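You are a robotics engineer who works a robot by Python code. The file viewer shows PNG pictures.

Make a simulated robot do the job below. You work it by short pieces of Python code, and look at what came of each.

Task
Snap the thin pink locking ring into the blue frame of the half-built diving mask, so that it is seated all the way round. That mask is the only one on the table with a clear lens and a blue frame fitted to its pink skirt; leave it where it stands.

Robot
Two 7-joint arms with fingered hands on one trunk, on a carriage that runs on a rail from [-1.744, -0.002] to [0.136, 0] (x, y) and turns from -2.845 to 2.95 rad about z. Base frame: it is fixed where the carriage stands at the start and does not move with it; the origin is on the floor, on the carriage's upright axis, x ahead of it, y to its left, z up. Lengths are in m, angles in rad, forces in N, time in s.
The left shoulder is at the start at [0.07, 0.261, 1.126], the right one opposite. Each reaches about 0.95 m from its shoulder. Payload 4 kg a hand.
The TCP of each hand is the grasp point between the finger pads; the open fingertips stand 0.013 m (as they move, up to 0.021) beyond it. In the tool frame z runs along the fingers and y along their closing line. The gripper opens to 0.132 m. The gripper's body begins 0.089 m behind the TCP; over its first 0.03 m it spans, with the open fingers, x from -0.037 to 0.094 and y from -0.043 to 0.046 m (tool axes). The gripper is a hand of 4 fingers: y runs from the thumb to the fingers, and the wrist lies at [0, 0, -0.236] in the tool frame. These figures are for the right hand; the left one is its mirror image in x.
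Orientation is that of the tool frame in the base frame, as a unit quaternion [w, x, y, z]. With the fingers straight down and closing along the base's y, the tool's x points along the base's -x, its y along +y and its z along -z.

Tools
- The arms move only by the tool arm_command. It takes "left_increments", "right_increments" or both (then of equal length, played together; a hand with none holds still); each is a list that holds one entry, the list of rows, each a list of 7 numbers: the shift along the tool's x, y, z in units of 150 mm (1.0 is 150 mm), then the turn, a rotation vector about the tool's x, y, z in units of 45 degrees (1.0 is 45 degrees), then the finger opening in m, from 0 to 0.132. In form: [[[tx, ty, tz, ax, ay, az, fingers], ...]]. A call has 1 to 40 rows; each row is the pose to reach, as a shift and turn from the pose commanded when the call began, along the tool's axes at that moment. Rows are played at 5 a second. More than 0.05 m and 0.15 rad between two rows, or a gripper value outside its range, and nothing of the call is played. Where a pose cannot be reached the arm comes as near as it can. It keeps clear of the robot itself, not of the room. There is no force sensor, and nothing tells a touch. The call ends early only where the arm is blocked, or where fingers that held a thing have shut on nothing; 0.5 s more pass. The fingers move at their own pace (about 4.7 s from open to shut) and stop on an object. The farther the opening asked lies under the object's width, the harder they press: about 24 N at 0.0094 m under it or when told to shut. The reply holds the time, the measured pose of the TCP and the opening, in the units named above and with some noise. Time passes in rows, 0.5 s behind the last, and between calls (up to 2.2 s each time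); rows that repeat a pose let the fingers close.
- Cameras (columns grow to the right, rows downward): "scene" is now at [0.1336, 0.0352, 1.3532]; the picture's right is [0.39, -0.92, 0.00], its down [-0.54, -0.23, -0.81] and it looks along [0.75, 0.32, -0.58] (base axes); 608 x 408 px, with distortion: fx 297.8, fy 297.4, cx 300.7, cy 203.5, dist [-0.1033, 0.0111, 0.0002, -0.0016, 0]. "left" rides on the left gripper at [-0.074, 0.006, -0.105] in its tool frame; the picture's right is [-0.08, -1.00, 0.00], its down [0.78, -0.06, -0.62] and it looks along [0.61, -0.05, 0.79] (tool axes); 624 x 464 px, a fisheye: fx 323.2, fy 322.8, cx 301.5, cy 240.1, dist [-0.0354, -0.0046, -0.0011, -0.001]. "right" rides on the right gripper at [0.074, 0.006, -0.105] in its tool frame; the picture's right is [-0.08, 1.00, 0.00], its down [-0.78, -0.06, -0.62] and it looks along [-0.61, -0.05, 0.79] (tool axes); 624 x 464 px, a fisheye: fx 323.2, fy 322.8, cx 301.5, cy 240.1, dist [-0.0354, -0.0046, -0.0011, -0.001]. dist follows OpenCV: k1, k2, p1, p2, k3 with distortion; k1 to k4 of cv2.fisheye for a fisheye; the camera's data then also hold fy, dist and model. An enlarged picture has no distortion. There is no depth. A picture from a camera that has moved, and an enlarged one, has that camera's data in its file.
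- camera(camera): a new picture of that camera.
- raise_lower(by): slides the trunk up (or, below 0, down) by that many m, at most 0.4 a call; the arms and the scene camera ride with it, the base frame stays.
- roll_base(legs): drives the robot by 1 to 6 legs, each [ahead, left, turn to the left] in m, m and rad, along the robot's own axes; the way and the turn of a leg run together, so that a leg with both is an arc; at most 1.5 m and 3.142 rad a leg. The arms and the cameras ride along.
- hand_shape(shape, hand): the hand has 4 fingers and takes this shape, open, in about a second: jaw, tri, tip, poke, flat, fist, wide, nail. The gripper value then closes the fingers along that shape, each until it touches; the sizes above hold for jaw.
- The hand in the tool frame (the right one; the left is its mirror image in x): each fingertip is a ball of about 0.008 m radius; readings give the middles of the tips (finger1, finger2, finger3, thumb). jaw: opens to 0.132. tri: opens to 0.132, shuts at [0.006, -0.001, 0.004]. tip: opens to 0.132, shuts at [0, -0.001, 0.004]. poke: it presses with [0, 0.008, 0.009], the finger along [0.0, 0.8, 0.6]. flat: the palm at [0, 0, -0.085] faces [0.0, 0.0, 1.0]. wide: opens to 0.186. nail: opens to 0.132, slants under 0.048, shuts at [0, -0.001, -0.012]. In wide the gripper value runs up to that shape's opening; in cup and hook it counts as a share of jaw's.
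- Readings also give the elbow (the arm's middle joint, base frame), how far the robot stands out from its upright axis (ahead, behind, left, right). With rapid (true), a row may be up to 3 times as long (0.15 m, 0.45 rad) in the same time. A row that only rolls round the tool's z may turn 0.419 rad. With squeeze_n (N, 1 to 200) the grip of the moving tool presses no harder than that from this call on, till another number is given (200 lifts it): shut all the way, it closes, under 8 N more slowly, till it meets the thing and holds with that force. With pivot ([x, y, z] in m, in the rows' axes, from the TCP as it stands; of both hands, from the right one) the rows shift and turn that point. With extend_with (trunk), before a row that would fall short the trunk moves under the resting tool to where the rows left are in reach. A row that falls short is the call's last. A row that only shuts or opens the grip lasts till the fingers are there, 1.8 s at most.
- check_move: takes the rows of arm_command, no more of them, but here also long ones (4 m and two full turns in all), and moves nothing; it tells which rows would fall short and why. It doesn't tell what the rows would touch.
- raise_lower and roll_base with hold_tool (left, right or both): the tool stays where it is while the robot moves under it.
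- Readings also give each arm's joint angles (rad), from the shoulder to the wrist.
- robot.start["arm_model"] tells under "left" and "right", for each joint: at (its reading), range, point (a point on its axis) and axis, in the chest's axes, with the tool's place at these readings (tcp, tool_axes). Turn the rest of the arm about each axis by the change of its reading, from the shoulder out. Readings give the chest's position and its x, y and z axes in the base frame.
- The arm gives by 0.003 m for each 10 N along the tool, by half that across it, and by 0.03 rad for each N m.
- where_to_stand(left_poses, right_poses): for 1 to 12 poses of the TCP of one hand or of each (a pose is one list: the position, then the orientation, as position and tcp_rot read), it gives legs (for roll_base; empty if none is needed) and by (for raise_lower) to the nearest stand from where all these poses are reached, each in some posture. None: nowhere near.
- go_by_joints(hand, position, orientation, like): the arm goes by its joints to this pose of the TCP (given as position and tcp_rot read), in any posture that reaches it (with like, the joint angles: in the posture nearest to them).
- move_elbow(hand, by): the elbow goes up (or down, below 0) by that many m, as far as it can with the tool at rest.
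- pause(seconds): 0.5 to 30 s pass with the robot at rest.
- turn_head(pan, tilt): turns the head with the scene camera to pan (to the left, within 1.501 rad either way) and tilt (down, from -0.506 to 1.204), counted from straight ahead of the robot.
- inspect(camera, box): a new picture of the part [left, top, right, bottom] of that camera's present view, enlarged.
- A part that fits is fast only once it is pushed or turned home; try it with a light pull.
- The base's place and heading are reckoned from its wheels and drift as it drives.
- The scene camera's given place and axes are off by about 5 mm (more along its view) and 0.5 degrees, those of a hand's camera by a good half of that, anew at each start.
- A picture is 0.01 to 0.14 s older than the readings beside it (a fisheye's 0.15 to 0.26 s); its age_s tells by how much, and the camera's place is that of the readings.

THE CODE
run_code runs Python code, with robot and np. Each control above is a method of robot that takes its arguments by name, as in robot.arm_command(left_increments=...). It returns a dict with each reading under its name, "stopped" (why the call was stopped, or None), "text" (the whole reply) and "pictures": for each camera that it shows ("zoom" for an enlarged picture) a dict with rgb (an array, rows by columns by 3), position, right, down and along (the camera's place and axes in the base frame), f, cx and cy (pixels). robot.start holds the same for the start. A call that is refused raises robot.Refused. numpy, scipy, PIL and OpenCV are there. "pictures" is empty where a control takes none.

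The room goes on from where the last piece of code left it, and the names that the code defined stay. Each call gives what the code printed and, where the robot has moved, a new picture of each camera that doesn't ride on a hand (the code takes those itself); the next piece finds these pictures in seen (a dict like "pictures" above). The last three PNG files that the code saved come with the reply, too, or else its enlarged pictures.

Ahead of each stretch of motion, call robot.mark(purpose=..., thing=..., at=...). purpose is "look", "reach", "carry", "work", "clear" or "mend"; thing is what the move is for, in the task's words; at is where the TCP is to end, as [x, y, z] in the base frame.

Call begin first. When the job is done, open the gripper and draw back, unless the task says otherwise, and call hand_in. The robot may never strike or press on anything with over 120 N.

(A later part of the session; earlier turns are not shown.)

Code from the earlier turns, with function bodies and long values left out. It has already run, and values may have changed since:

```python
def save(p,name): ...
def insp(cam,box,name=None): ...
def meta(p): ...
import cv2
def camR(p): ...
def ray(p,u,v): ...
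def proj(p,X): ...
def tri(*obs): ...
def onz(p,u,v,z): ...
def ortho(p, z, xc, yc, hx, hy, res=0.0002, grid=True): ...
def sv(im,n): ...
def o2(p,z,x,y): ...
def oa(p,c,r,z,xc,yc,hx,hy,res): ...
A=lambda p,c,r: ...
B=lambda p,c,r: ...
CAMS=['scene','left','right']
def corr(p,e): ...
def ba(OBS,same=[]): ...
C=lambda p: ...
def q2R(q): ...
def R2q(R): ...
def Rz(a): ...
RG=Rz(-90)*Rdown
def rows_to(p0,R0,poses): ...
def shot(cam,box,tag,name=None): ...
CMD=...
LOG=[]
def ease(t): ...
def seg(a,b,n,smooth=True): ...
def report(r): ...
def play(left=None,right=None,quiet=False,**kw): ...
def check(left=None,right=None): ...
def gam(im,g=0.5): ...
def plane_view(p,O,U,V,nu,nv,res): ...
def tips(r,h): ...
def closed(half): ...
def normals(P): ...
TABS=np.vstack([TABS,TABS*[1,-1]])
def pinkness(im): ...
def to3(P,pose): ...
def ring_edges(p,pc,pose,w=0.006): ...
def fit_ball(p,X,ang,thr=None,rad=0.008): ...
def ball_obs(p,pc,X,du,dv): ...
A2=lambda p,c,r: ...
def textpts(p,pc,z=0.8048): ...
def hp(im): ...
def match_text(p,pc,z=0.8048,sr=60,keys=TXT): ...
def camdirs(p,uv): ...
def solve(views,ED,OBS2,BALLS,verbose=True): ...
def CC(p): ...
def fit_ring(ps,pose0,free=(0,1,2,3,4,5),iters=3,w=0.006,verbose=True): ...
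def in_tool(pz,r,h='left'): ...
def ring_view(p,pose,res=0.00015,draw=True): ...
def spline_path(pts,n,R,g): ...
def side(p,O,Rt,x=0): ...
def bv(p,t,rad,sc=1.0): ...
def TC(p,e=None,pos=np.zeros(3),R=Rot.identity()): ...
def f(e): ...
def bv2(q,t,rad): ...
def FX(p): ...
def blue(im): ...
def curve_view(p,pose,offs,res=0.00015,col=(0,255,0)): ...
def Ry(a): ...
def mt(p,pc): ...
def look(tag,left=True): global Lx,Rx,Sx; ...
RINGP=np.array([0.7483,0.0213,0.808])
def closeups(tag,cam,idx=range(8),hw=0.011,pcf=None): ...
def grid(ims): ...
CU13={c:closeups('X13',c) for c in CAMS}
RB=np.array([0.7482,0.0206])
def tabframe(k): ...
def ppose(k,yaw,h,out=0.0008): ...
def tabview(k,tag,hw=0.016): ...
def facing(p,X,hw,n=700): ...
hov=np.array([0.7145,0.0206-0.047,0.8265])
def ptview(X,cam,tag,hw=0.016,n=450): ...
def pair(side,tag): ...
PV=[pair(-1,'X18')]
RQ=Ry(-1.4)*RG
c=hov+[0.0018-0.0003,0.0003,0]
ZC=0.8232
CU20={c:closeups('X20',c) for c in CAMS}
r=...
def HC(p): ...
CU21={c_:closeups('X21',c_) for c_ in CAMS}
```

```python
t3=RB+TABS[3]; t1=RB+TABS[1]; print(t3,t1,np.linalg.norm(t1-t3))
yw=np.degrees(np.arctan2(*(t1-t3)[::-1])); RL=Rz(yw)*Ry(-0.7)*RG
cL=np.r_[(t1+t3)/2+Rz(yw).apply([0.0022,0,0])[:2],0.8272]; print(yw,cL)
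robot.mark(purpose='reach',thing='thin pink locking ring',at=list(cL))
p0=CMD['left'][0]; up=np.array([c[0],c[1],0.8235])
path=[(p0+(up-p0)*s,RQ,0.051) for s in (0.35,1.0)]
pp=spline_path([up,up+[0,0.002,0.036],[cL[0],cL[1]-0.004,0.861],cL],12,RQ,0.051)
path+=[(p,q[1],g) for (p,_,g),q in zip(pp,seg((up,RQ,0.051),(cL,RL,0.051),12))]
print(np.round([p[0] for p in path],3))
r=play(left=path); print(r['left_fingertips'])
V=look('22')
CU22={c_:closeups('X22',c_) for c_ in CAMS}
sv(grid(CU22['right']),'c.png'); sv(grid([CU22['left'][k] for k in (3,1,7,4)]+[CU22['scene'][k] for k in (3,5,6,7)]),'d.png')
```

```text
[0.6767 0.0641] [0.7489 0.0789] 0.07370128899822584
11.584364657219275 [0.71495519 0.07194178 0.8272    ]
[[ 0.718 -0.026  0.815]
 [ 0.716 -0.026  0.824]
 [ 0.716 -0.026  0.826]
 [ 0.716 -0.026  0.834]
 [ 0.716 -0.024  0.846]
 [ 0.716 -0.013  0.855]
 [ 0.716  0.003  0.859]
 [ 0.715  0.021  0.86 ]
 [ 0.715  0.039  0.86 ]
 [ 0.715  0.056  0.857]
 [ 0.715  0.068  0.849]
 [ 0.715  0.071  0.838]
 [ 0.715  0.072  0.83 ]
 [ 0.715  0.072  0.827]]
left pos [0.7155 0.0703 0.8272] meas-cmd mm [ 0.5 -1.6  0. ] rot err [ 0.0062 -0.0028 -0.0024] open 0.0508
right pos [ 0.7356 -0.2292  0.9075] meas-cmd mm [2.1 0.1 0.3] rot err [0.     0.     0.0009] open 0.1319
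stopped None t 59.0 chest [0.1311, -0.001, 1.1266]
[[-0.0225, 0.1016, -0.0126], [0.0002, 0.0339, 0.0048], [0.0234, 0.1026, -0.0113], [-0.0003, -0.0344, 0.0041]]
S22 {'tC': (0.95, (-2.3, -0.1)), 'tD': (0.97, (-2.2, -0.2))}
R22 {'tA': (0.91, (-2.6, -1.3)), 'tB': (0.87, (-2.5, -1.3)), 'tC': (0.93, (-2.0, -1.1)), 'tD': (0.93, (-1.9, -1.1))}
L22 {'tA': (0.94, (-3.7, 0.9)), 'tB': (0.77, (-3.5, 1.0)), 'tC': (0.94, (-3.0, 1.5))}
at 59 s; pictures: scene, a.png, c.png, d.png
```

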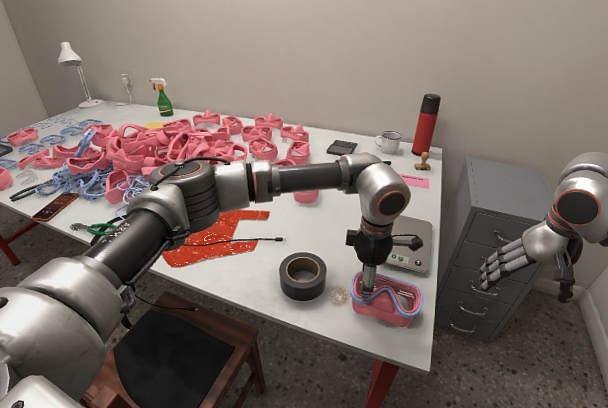

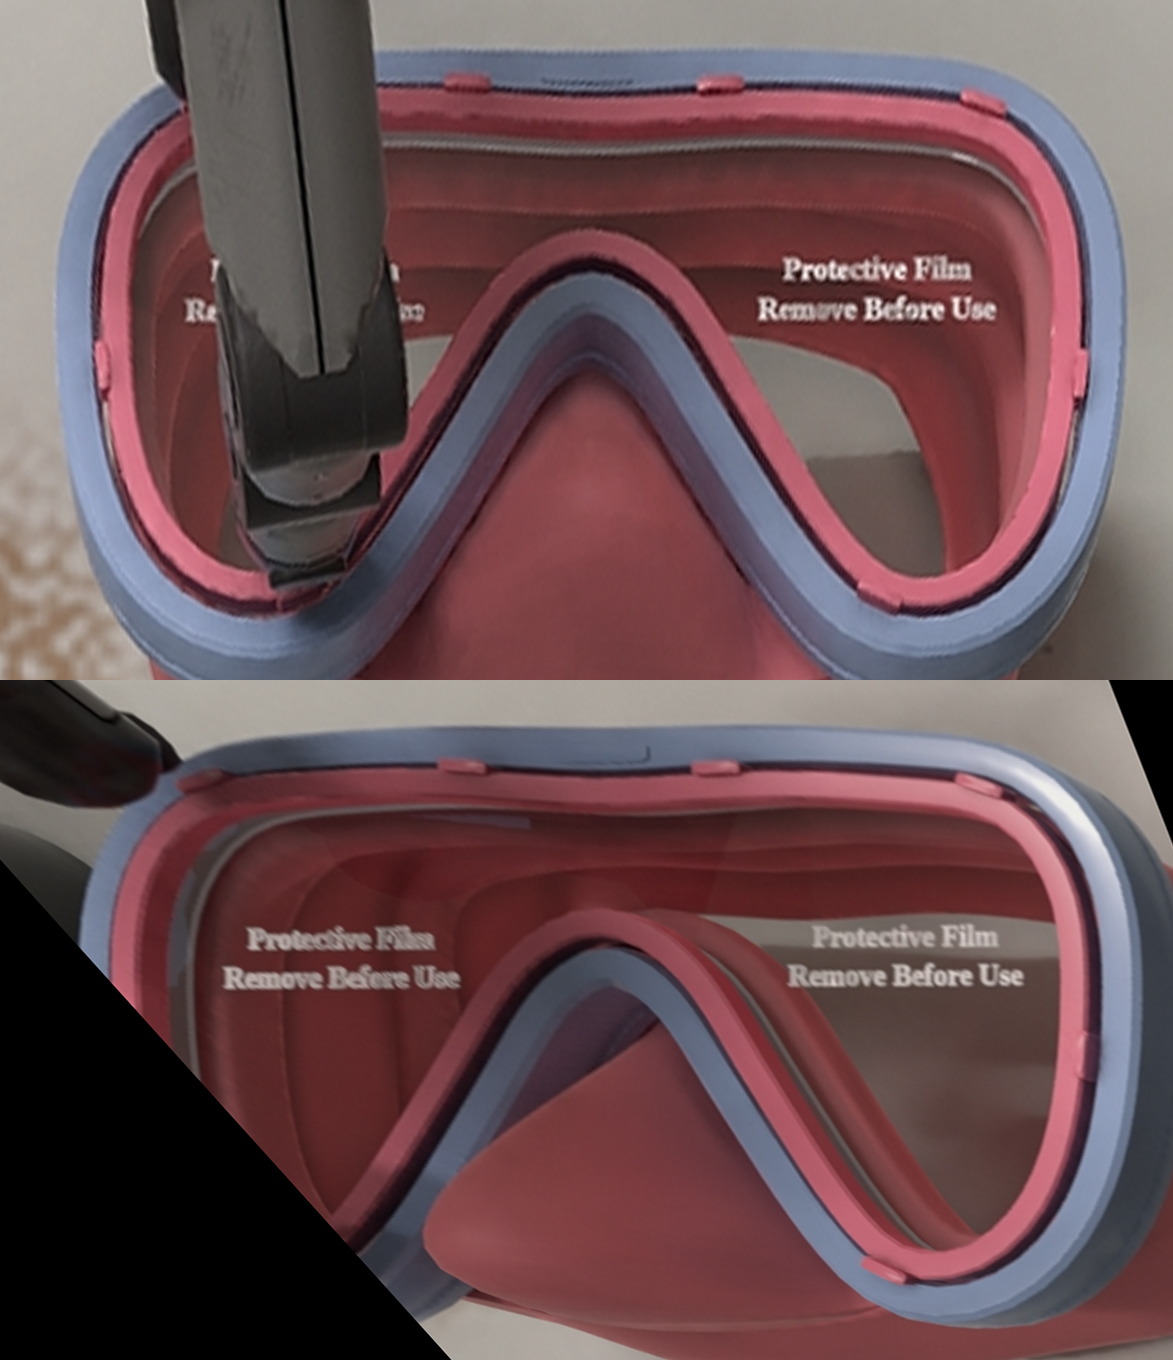

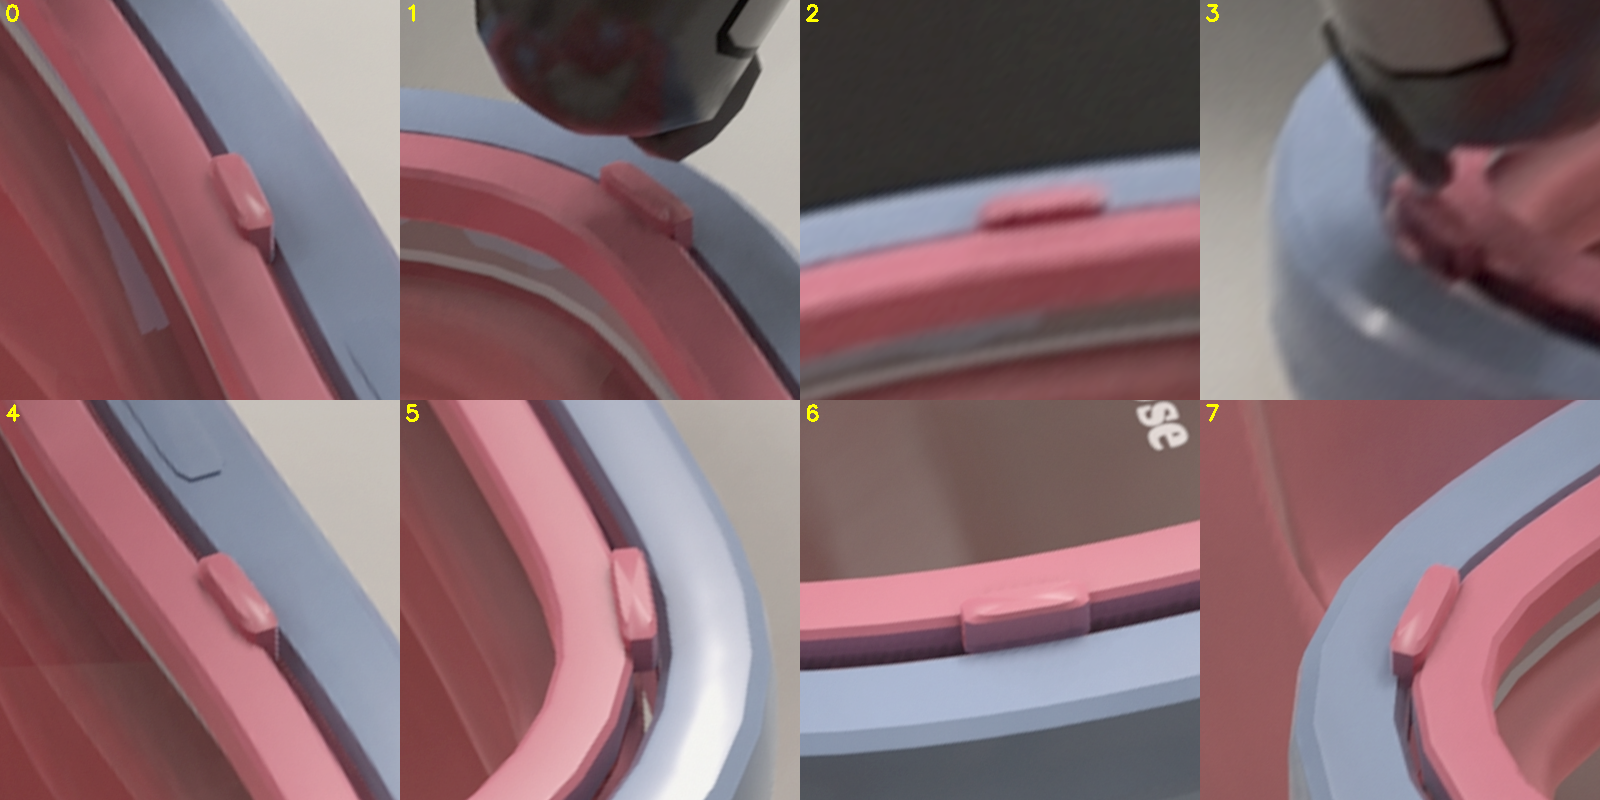

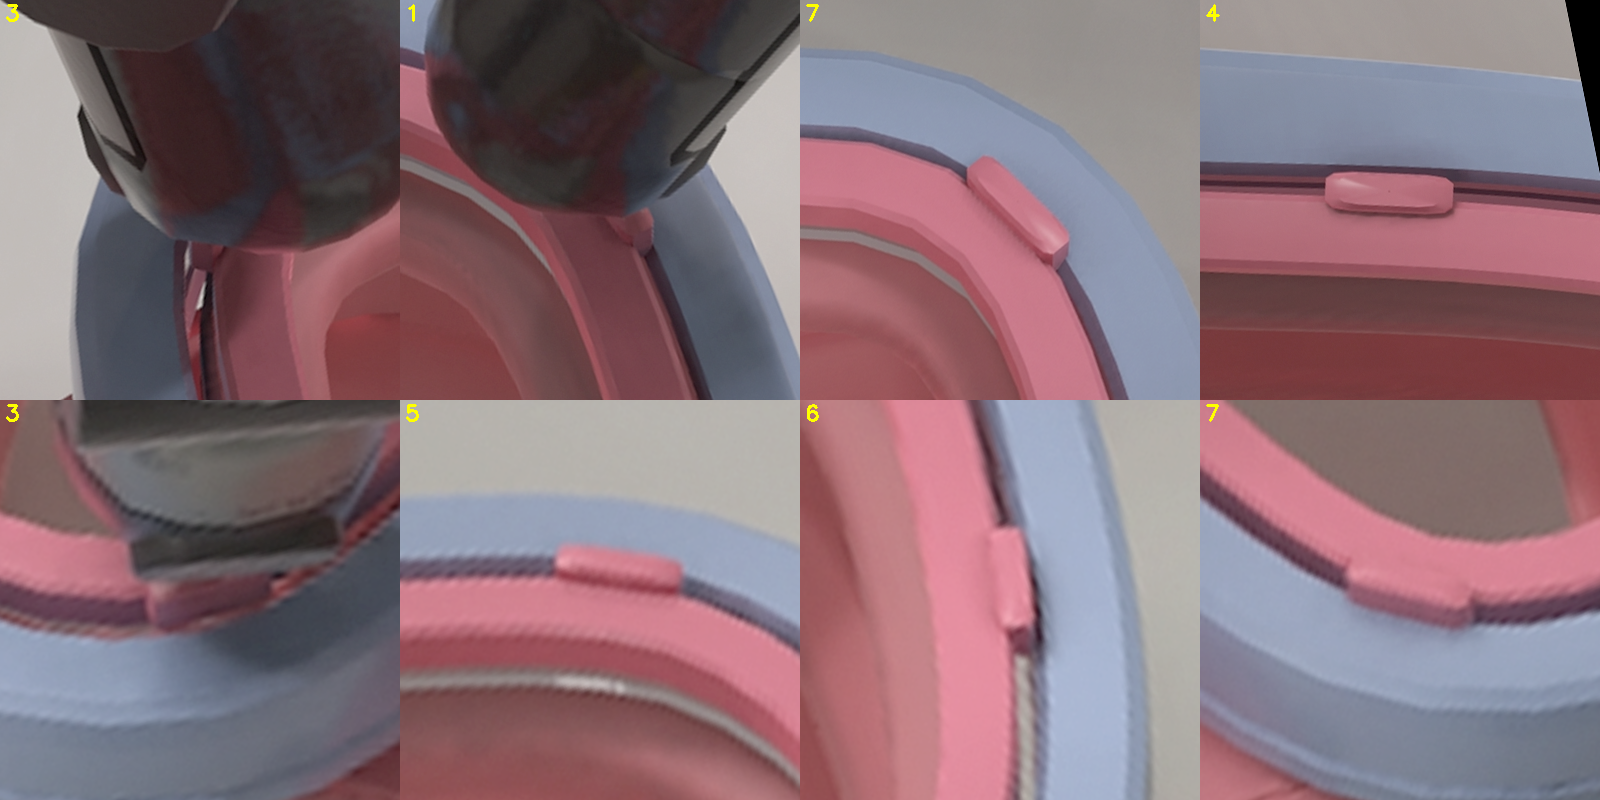

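```python
ZL=0.8242
robot.mark(purpose='work',thing='thin pink locking ring',at=[cL[0]+0.001,cL[1],ZL-0.007])
r=play(left=[([cL[0]+dx,cL[1]+0.0008,z],RL,0.051) for dx,z in ((0,ZL+0.001),(0,ZL-0.001),(0.0005,ZL-0.004),(0.001,ZL-0.007))]); print(r['left_fingertips'])
V=look('23',left=False)
CU23={c_:closeups('X23',c_) for c_ in CAMS}
sv(grid(CU23['right']),'c.png'); sv(grid([CU23['left'][k] for k in (3,1,7,4)]+[CU23['scene'][k] for k in (3,5,6,7)]),'d.png')
```

```text
left pos [0.7159 0.0723 0.8187] meas-cmd mm [-0.1 -0.4  1.5] rot err [ 0.0036 -0.0059 -0.0024] open 0.0515
right pos [ 0.7341 -0.2295  0.9075] meas-cmd mm [ 0.6 -0.2  0.3] rot err [-0.     -0.002   0.0009] open 0.1319
stopped None t 60.1 chest [0.1297, -0.0008, 1.1269]
[[-0.0225, 0.1016, -0.0126], [0.0002, 0.0339, 0.0048], [0.0234, 0.1026, -0.0113], [0.0001, -0.0345, 0.0033]]
S23 {'tC': (0.96, (-2.6, -0.1)), 'tD': (0.98, (-2.5, -0.2))}
R23 {'tA': (0.91, (-2.7, -1.8)), 'tB': (0.86, (-2.6, -1.7)), 'tC': (0.93, (-2.0, -1.2)), 'tD': (0.93, (-1.9, -1.2))}
at 60 s; pictures: scene, a.png, c.png, d.png
```

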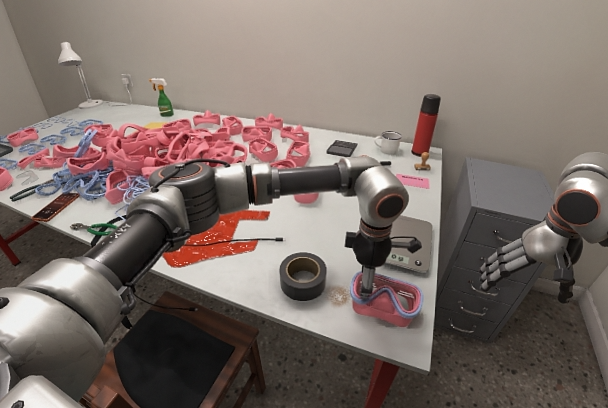

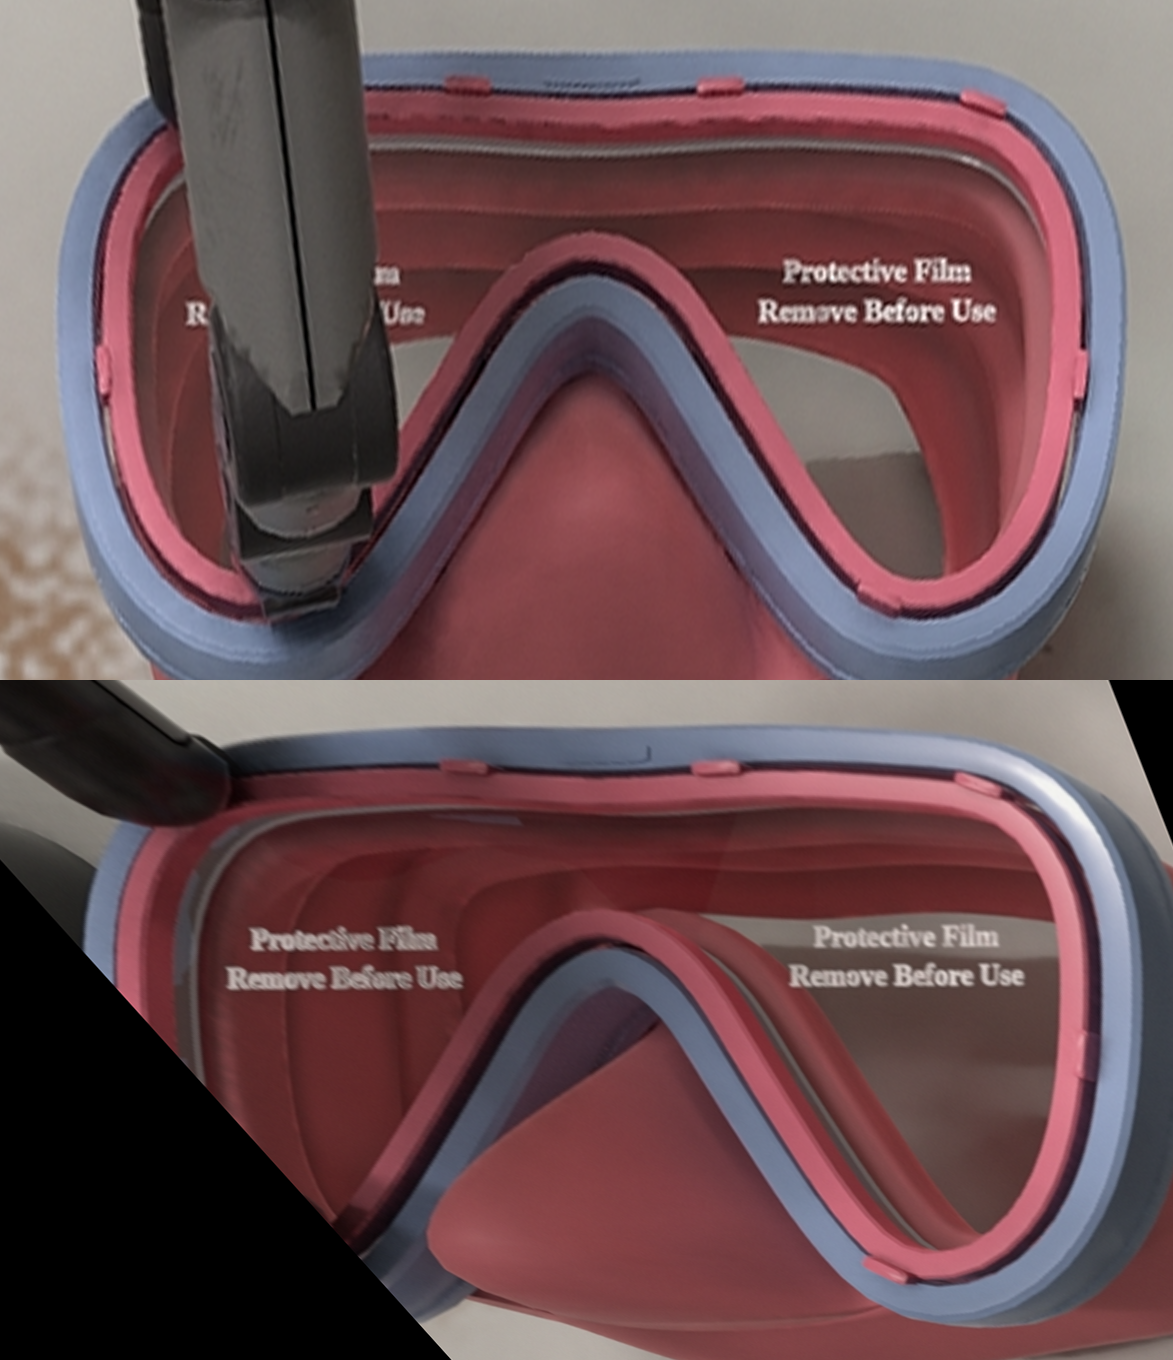

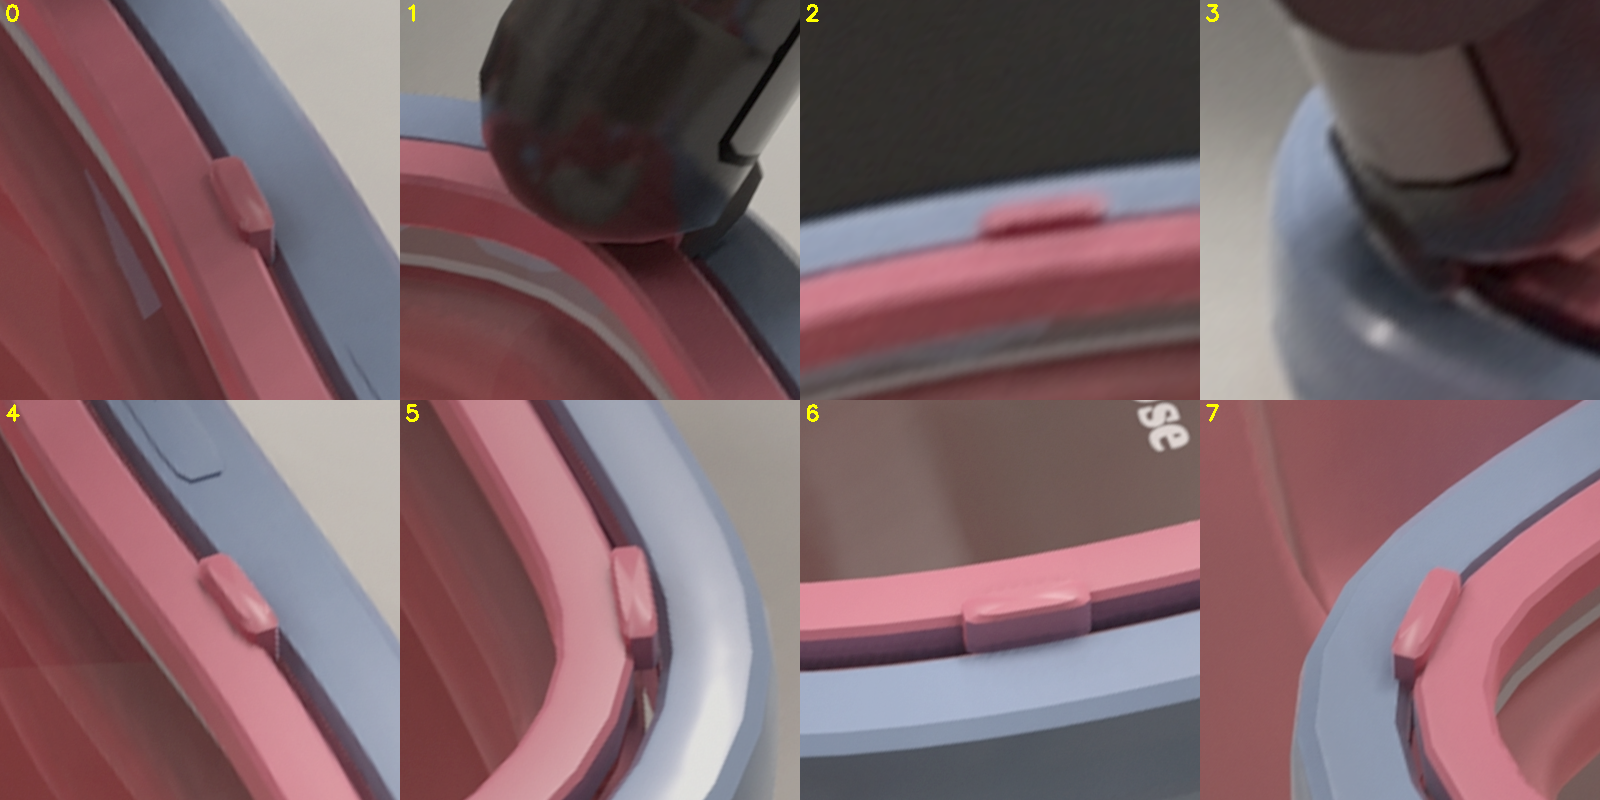

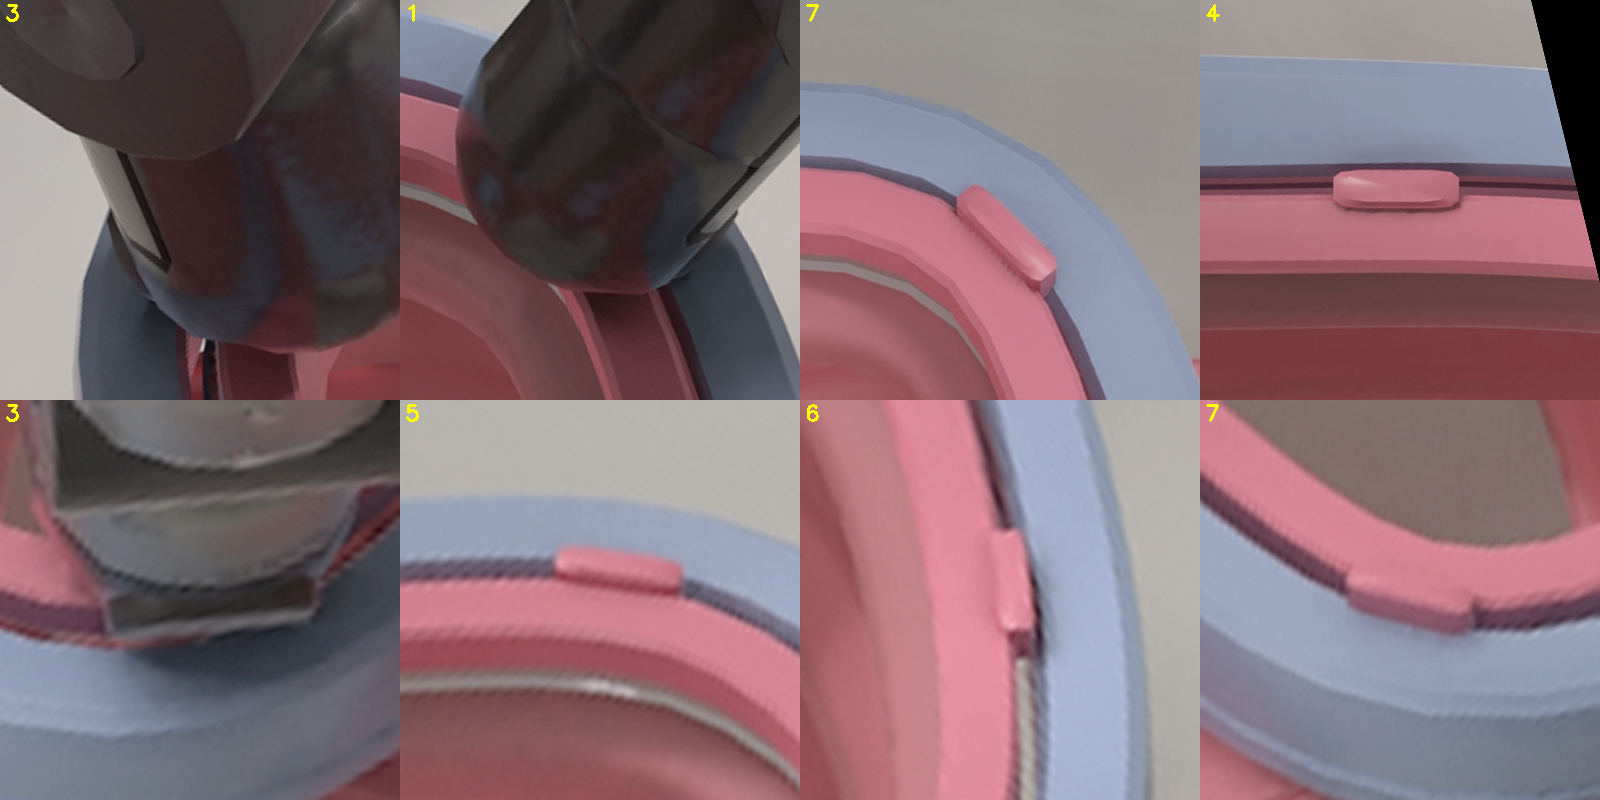

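```python
ims=[ptview(RINGP+np.r_[TABS[k],0],c_,'X23',hw=0.008,n=600) for k,c_ in ((1,'right'),(3,'right'),(3,'scene'))]
sv(gam(np.hstack(ims),0.7),'a.png')
sv(gam(cv2.resize(np.hstack([PV[1][200:400,560:760],PV[2][230:430,560:760],PV[3][230:430,590:790]]),None,fx=3,fy=3,interpolation=cv2.INTER_CUBIC),0.7),'b.png')
```

```text
at 60 s; pictures: a.png, b.png
```

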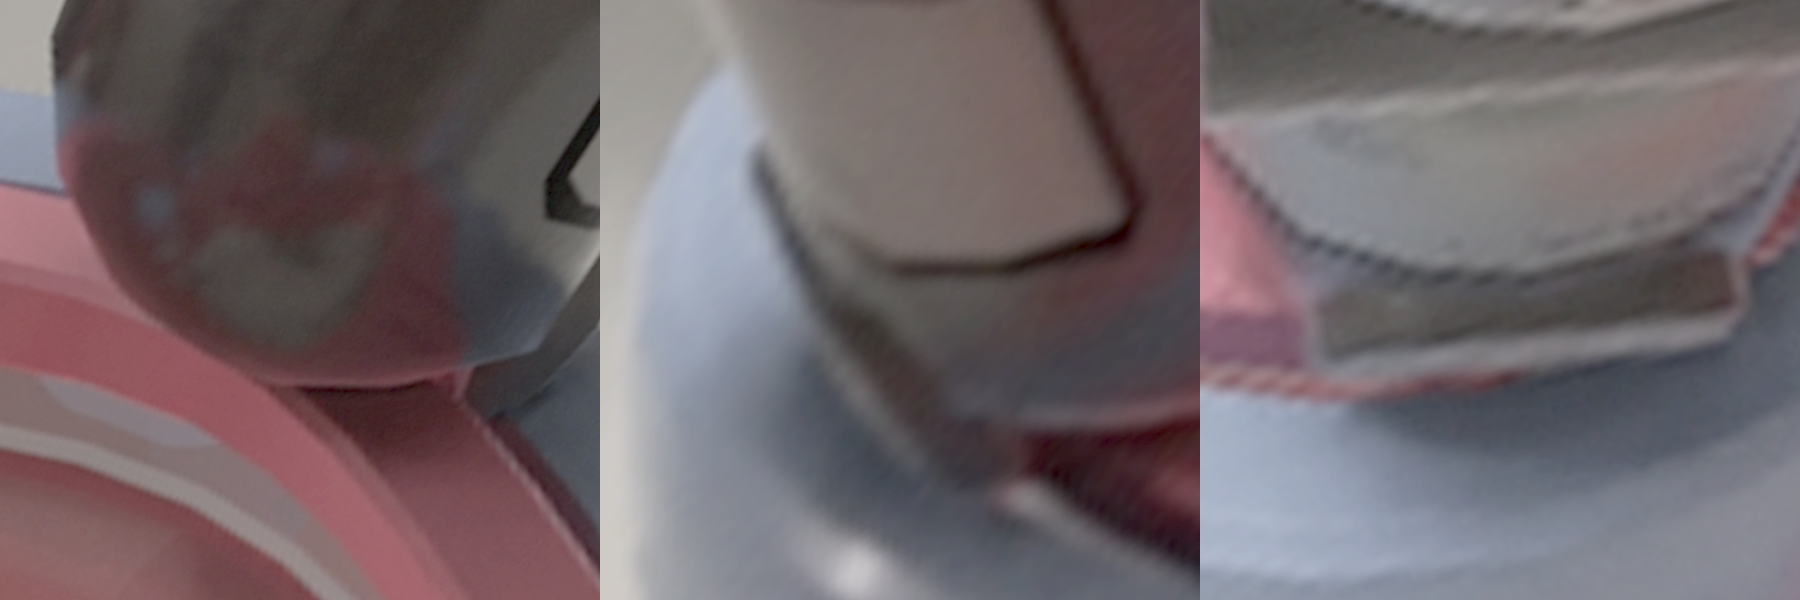

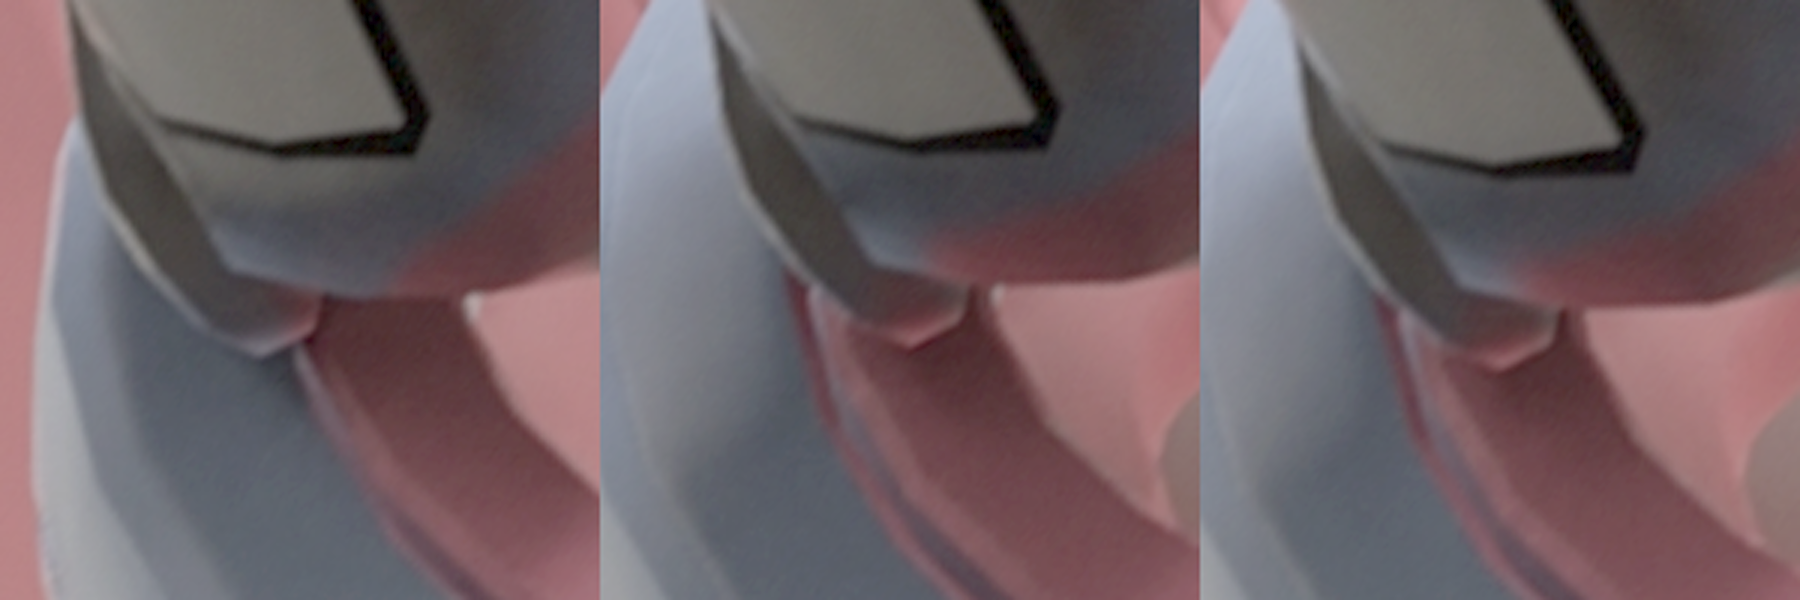

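```python
ZL=0.8225
robot.mark(purpose='work',thing='thin pink locking ring',at=[cL[0]+0.0025,cL[1],ZL-0.012])
r=play(left=[([cL[0]+dx,cL[1],z],RL,g) for dx,z,g in ((0,ZL,0.051),(0,ZL+0.0025,0.051),(0.0004,ZL+0.003,0.0474),(0.0004,ZL+0.0015,0.0474),(0.0004,ZL-0.001,0.0474),(0.001,ZL-0.004,0.0474),(0.0018,ZL-0.008,0.0474),(0.0025,ZL-0.012,0.0474))]); print(r['left_fingertips'])
V=look('24',left=False)
CU24={c_:closeups('X24',c_) for c_ in CAMS}
sv(grid(CU24['right']),'c.png'); sv(grid([CU24['left'][k] for k in (3,1,7,4)]+[CU24['scene'][k] for k in (3,5,6,7)]),'d.png')
```

```text
left pos [0.716  0.0695 0.8189] meas-cmd mm [-1.5 -2.4  8.4] rot err [-0.0013  0.0007 -0.004 ] open 0.046
right pos [ 0.7331 -0.2286  0.9079] meas-cmd mm [-0.4  0.7  0.7] rot err [-0.     -0.002   0.0009] open 0.1319
stopped None t 62.5 chest [0.1282, -0.0019, 1.1254]
[[-0.0228, 0.1009, -0.0094], [0.0005, 0.0277, 0.0046], [0.0236, 0.1009, -0.0098], [0.0002, -0.0333, 0.0029]]
S24 {'tC': (0.97, (-2.2, -0.2)), 'tD': (0.96, (-2.1, -0.2))}
R24 {'tA': (0.91, (-1.7, -3.6)), 'tB': (0.85, (-1.6, -3.4)), 'tC': (0.93, (-1.0, -2.6)), 'tD': (0.93, (-0.9, -2.4))}
at 62 s; pictures: scene, a.png, c.png, d.png
```

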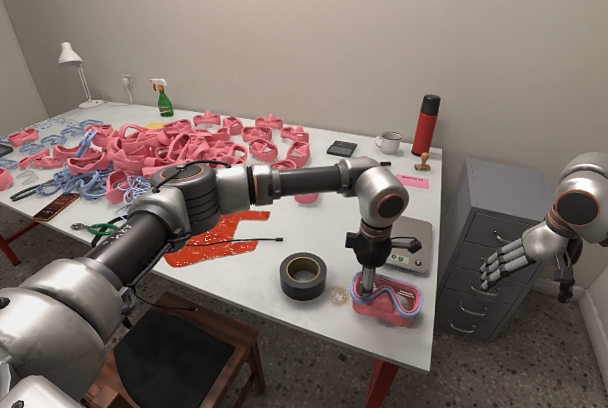

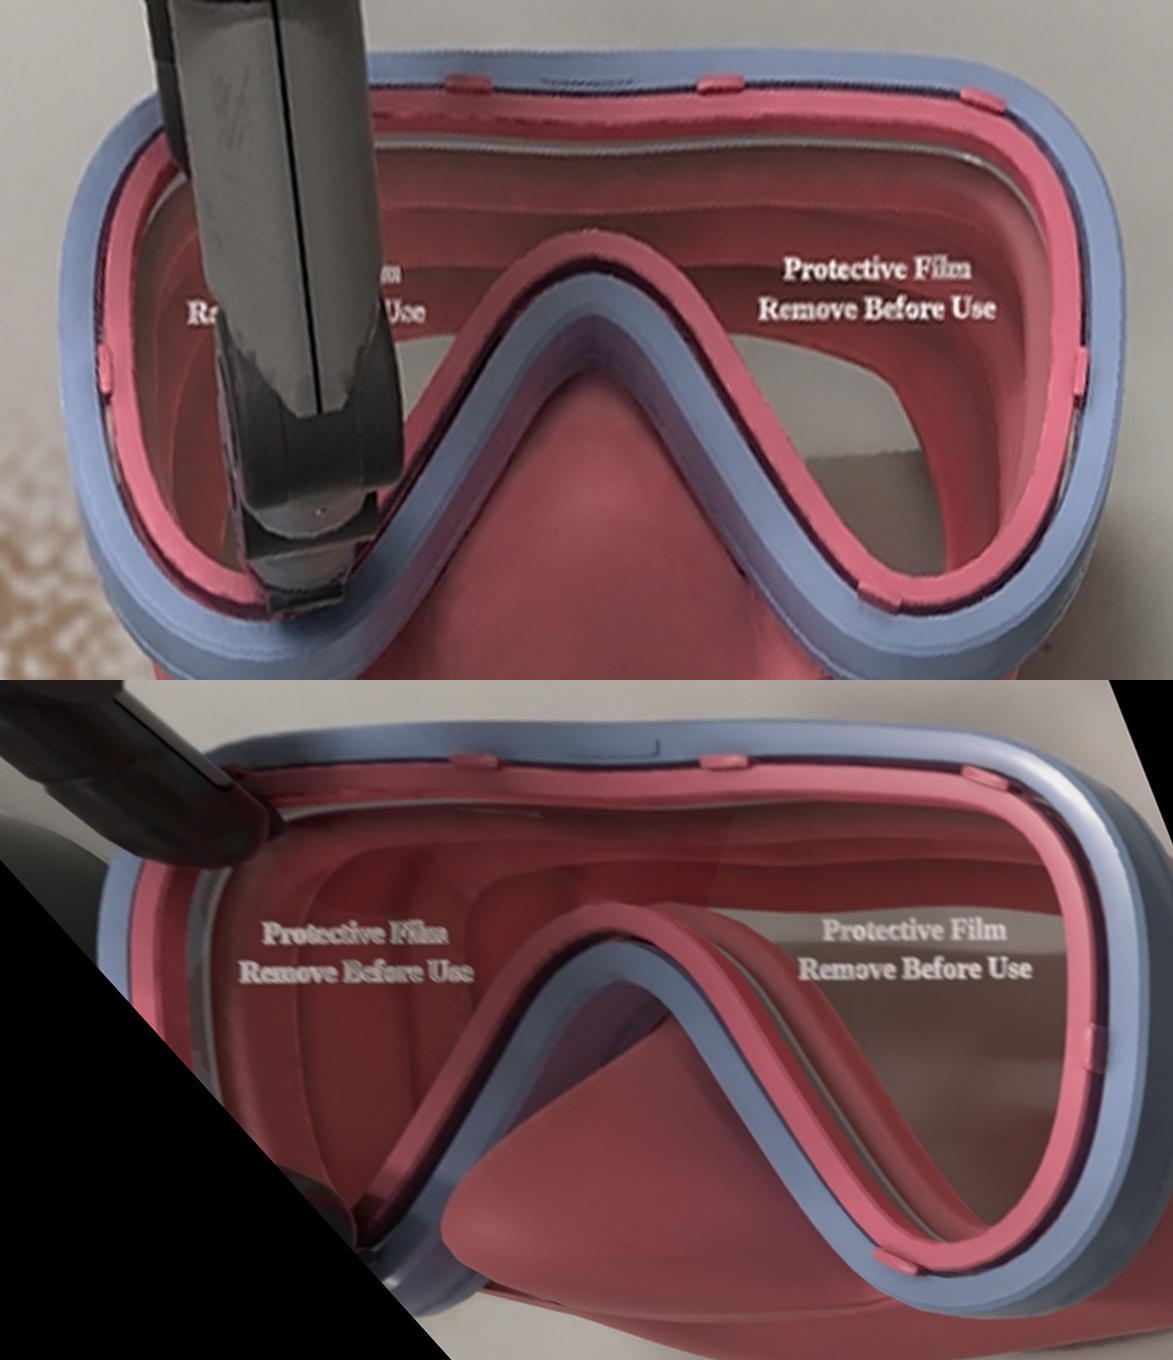

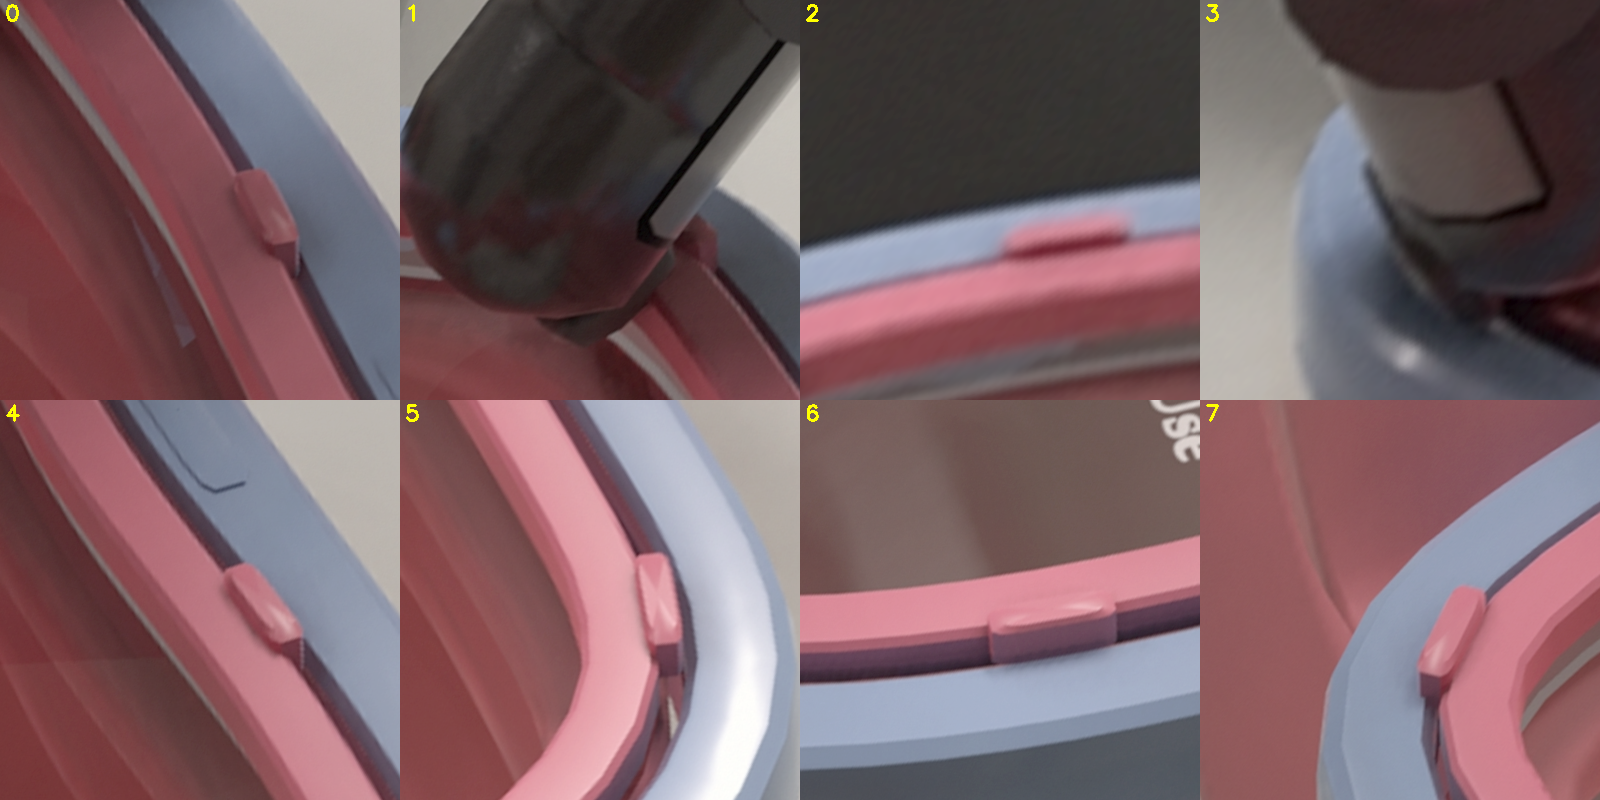

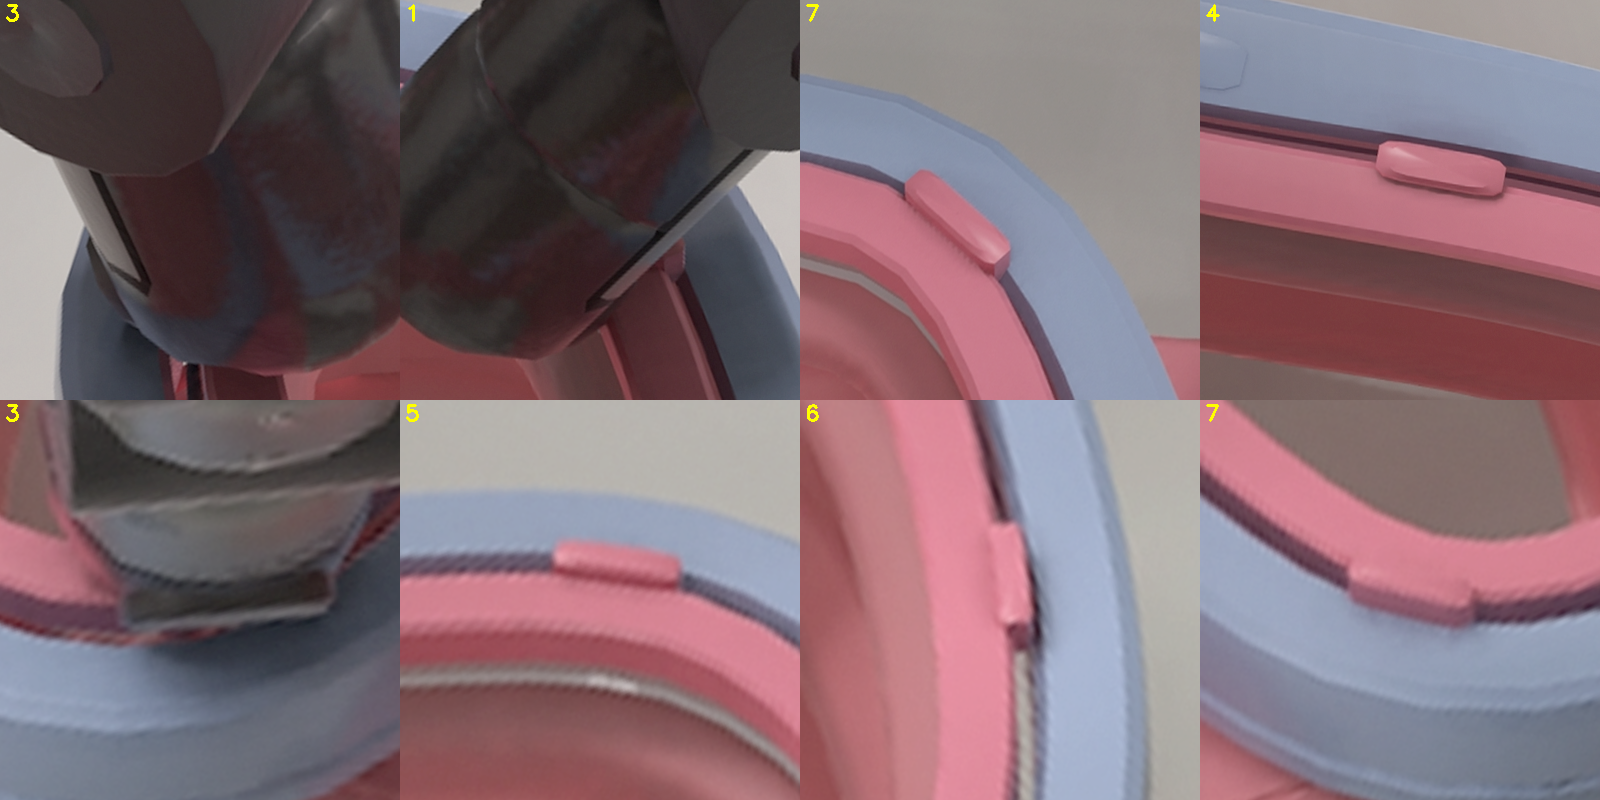

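```python
def enh(im):
    f=im.astype(float); lo,hi=np.percentile(f,[1,99]); return np.clip((f-lo)/(hi-lo)*255,0,255).astype(np.uint8)
ims=[ptview(RINGP+[a,b,-0.003],c_,'X24',hw=0.008,n=600) for a,b,c_ in ((-0.05,-0.03,'right'),(-0.025,0.069,'right'),(-0.001,-0.04,'scene'),(-0.068,-0.05,'left'),(-0.001,-0.04,'right'),(-0.04,-0.069,'left'))]
sv(np.vstack([np.hstack([enh(i) for i in ims[:3]]),np.hstack([enh(i) for i in ims[3:]])]),'a.png')
sv(cv2.resize(np.hstack([enh(CU13['left'][2]),enh(CU20['left'][2]),enh(CU21['left'][2])]),None,fx=1.5,fy=1.5,interpolation=cv2.INTER_CUBIC),'b.png')
```

```text
-21 is not a number from 0 to 464
code60:2: RuntimeWarning: invalid value encountered in divide
  f=im.astype(float); lo,hi=np.percentile(f,[1,99]); return np.clip((f-lo)/(hi-lo)*255,0,255).astype(np.uint8)
code60:2: RuntimeWarning: invalid value encountered in cast
  f=im.astype(float); lo,hi=np.percentile(f,[1,99]); return np.clip((f-lo)/(hi-lo)*255,0,255).astype(np.uint8)
at 62 s; pictures: a.png, b.png
```

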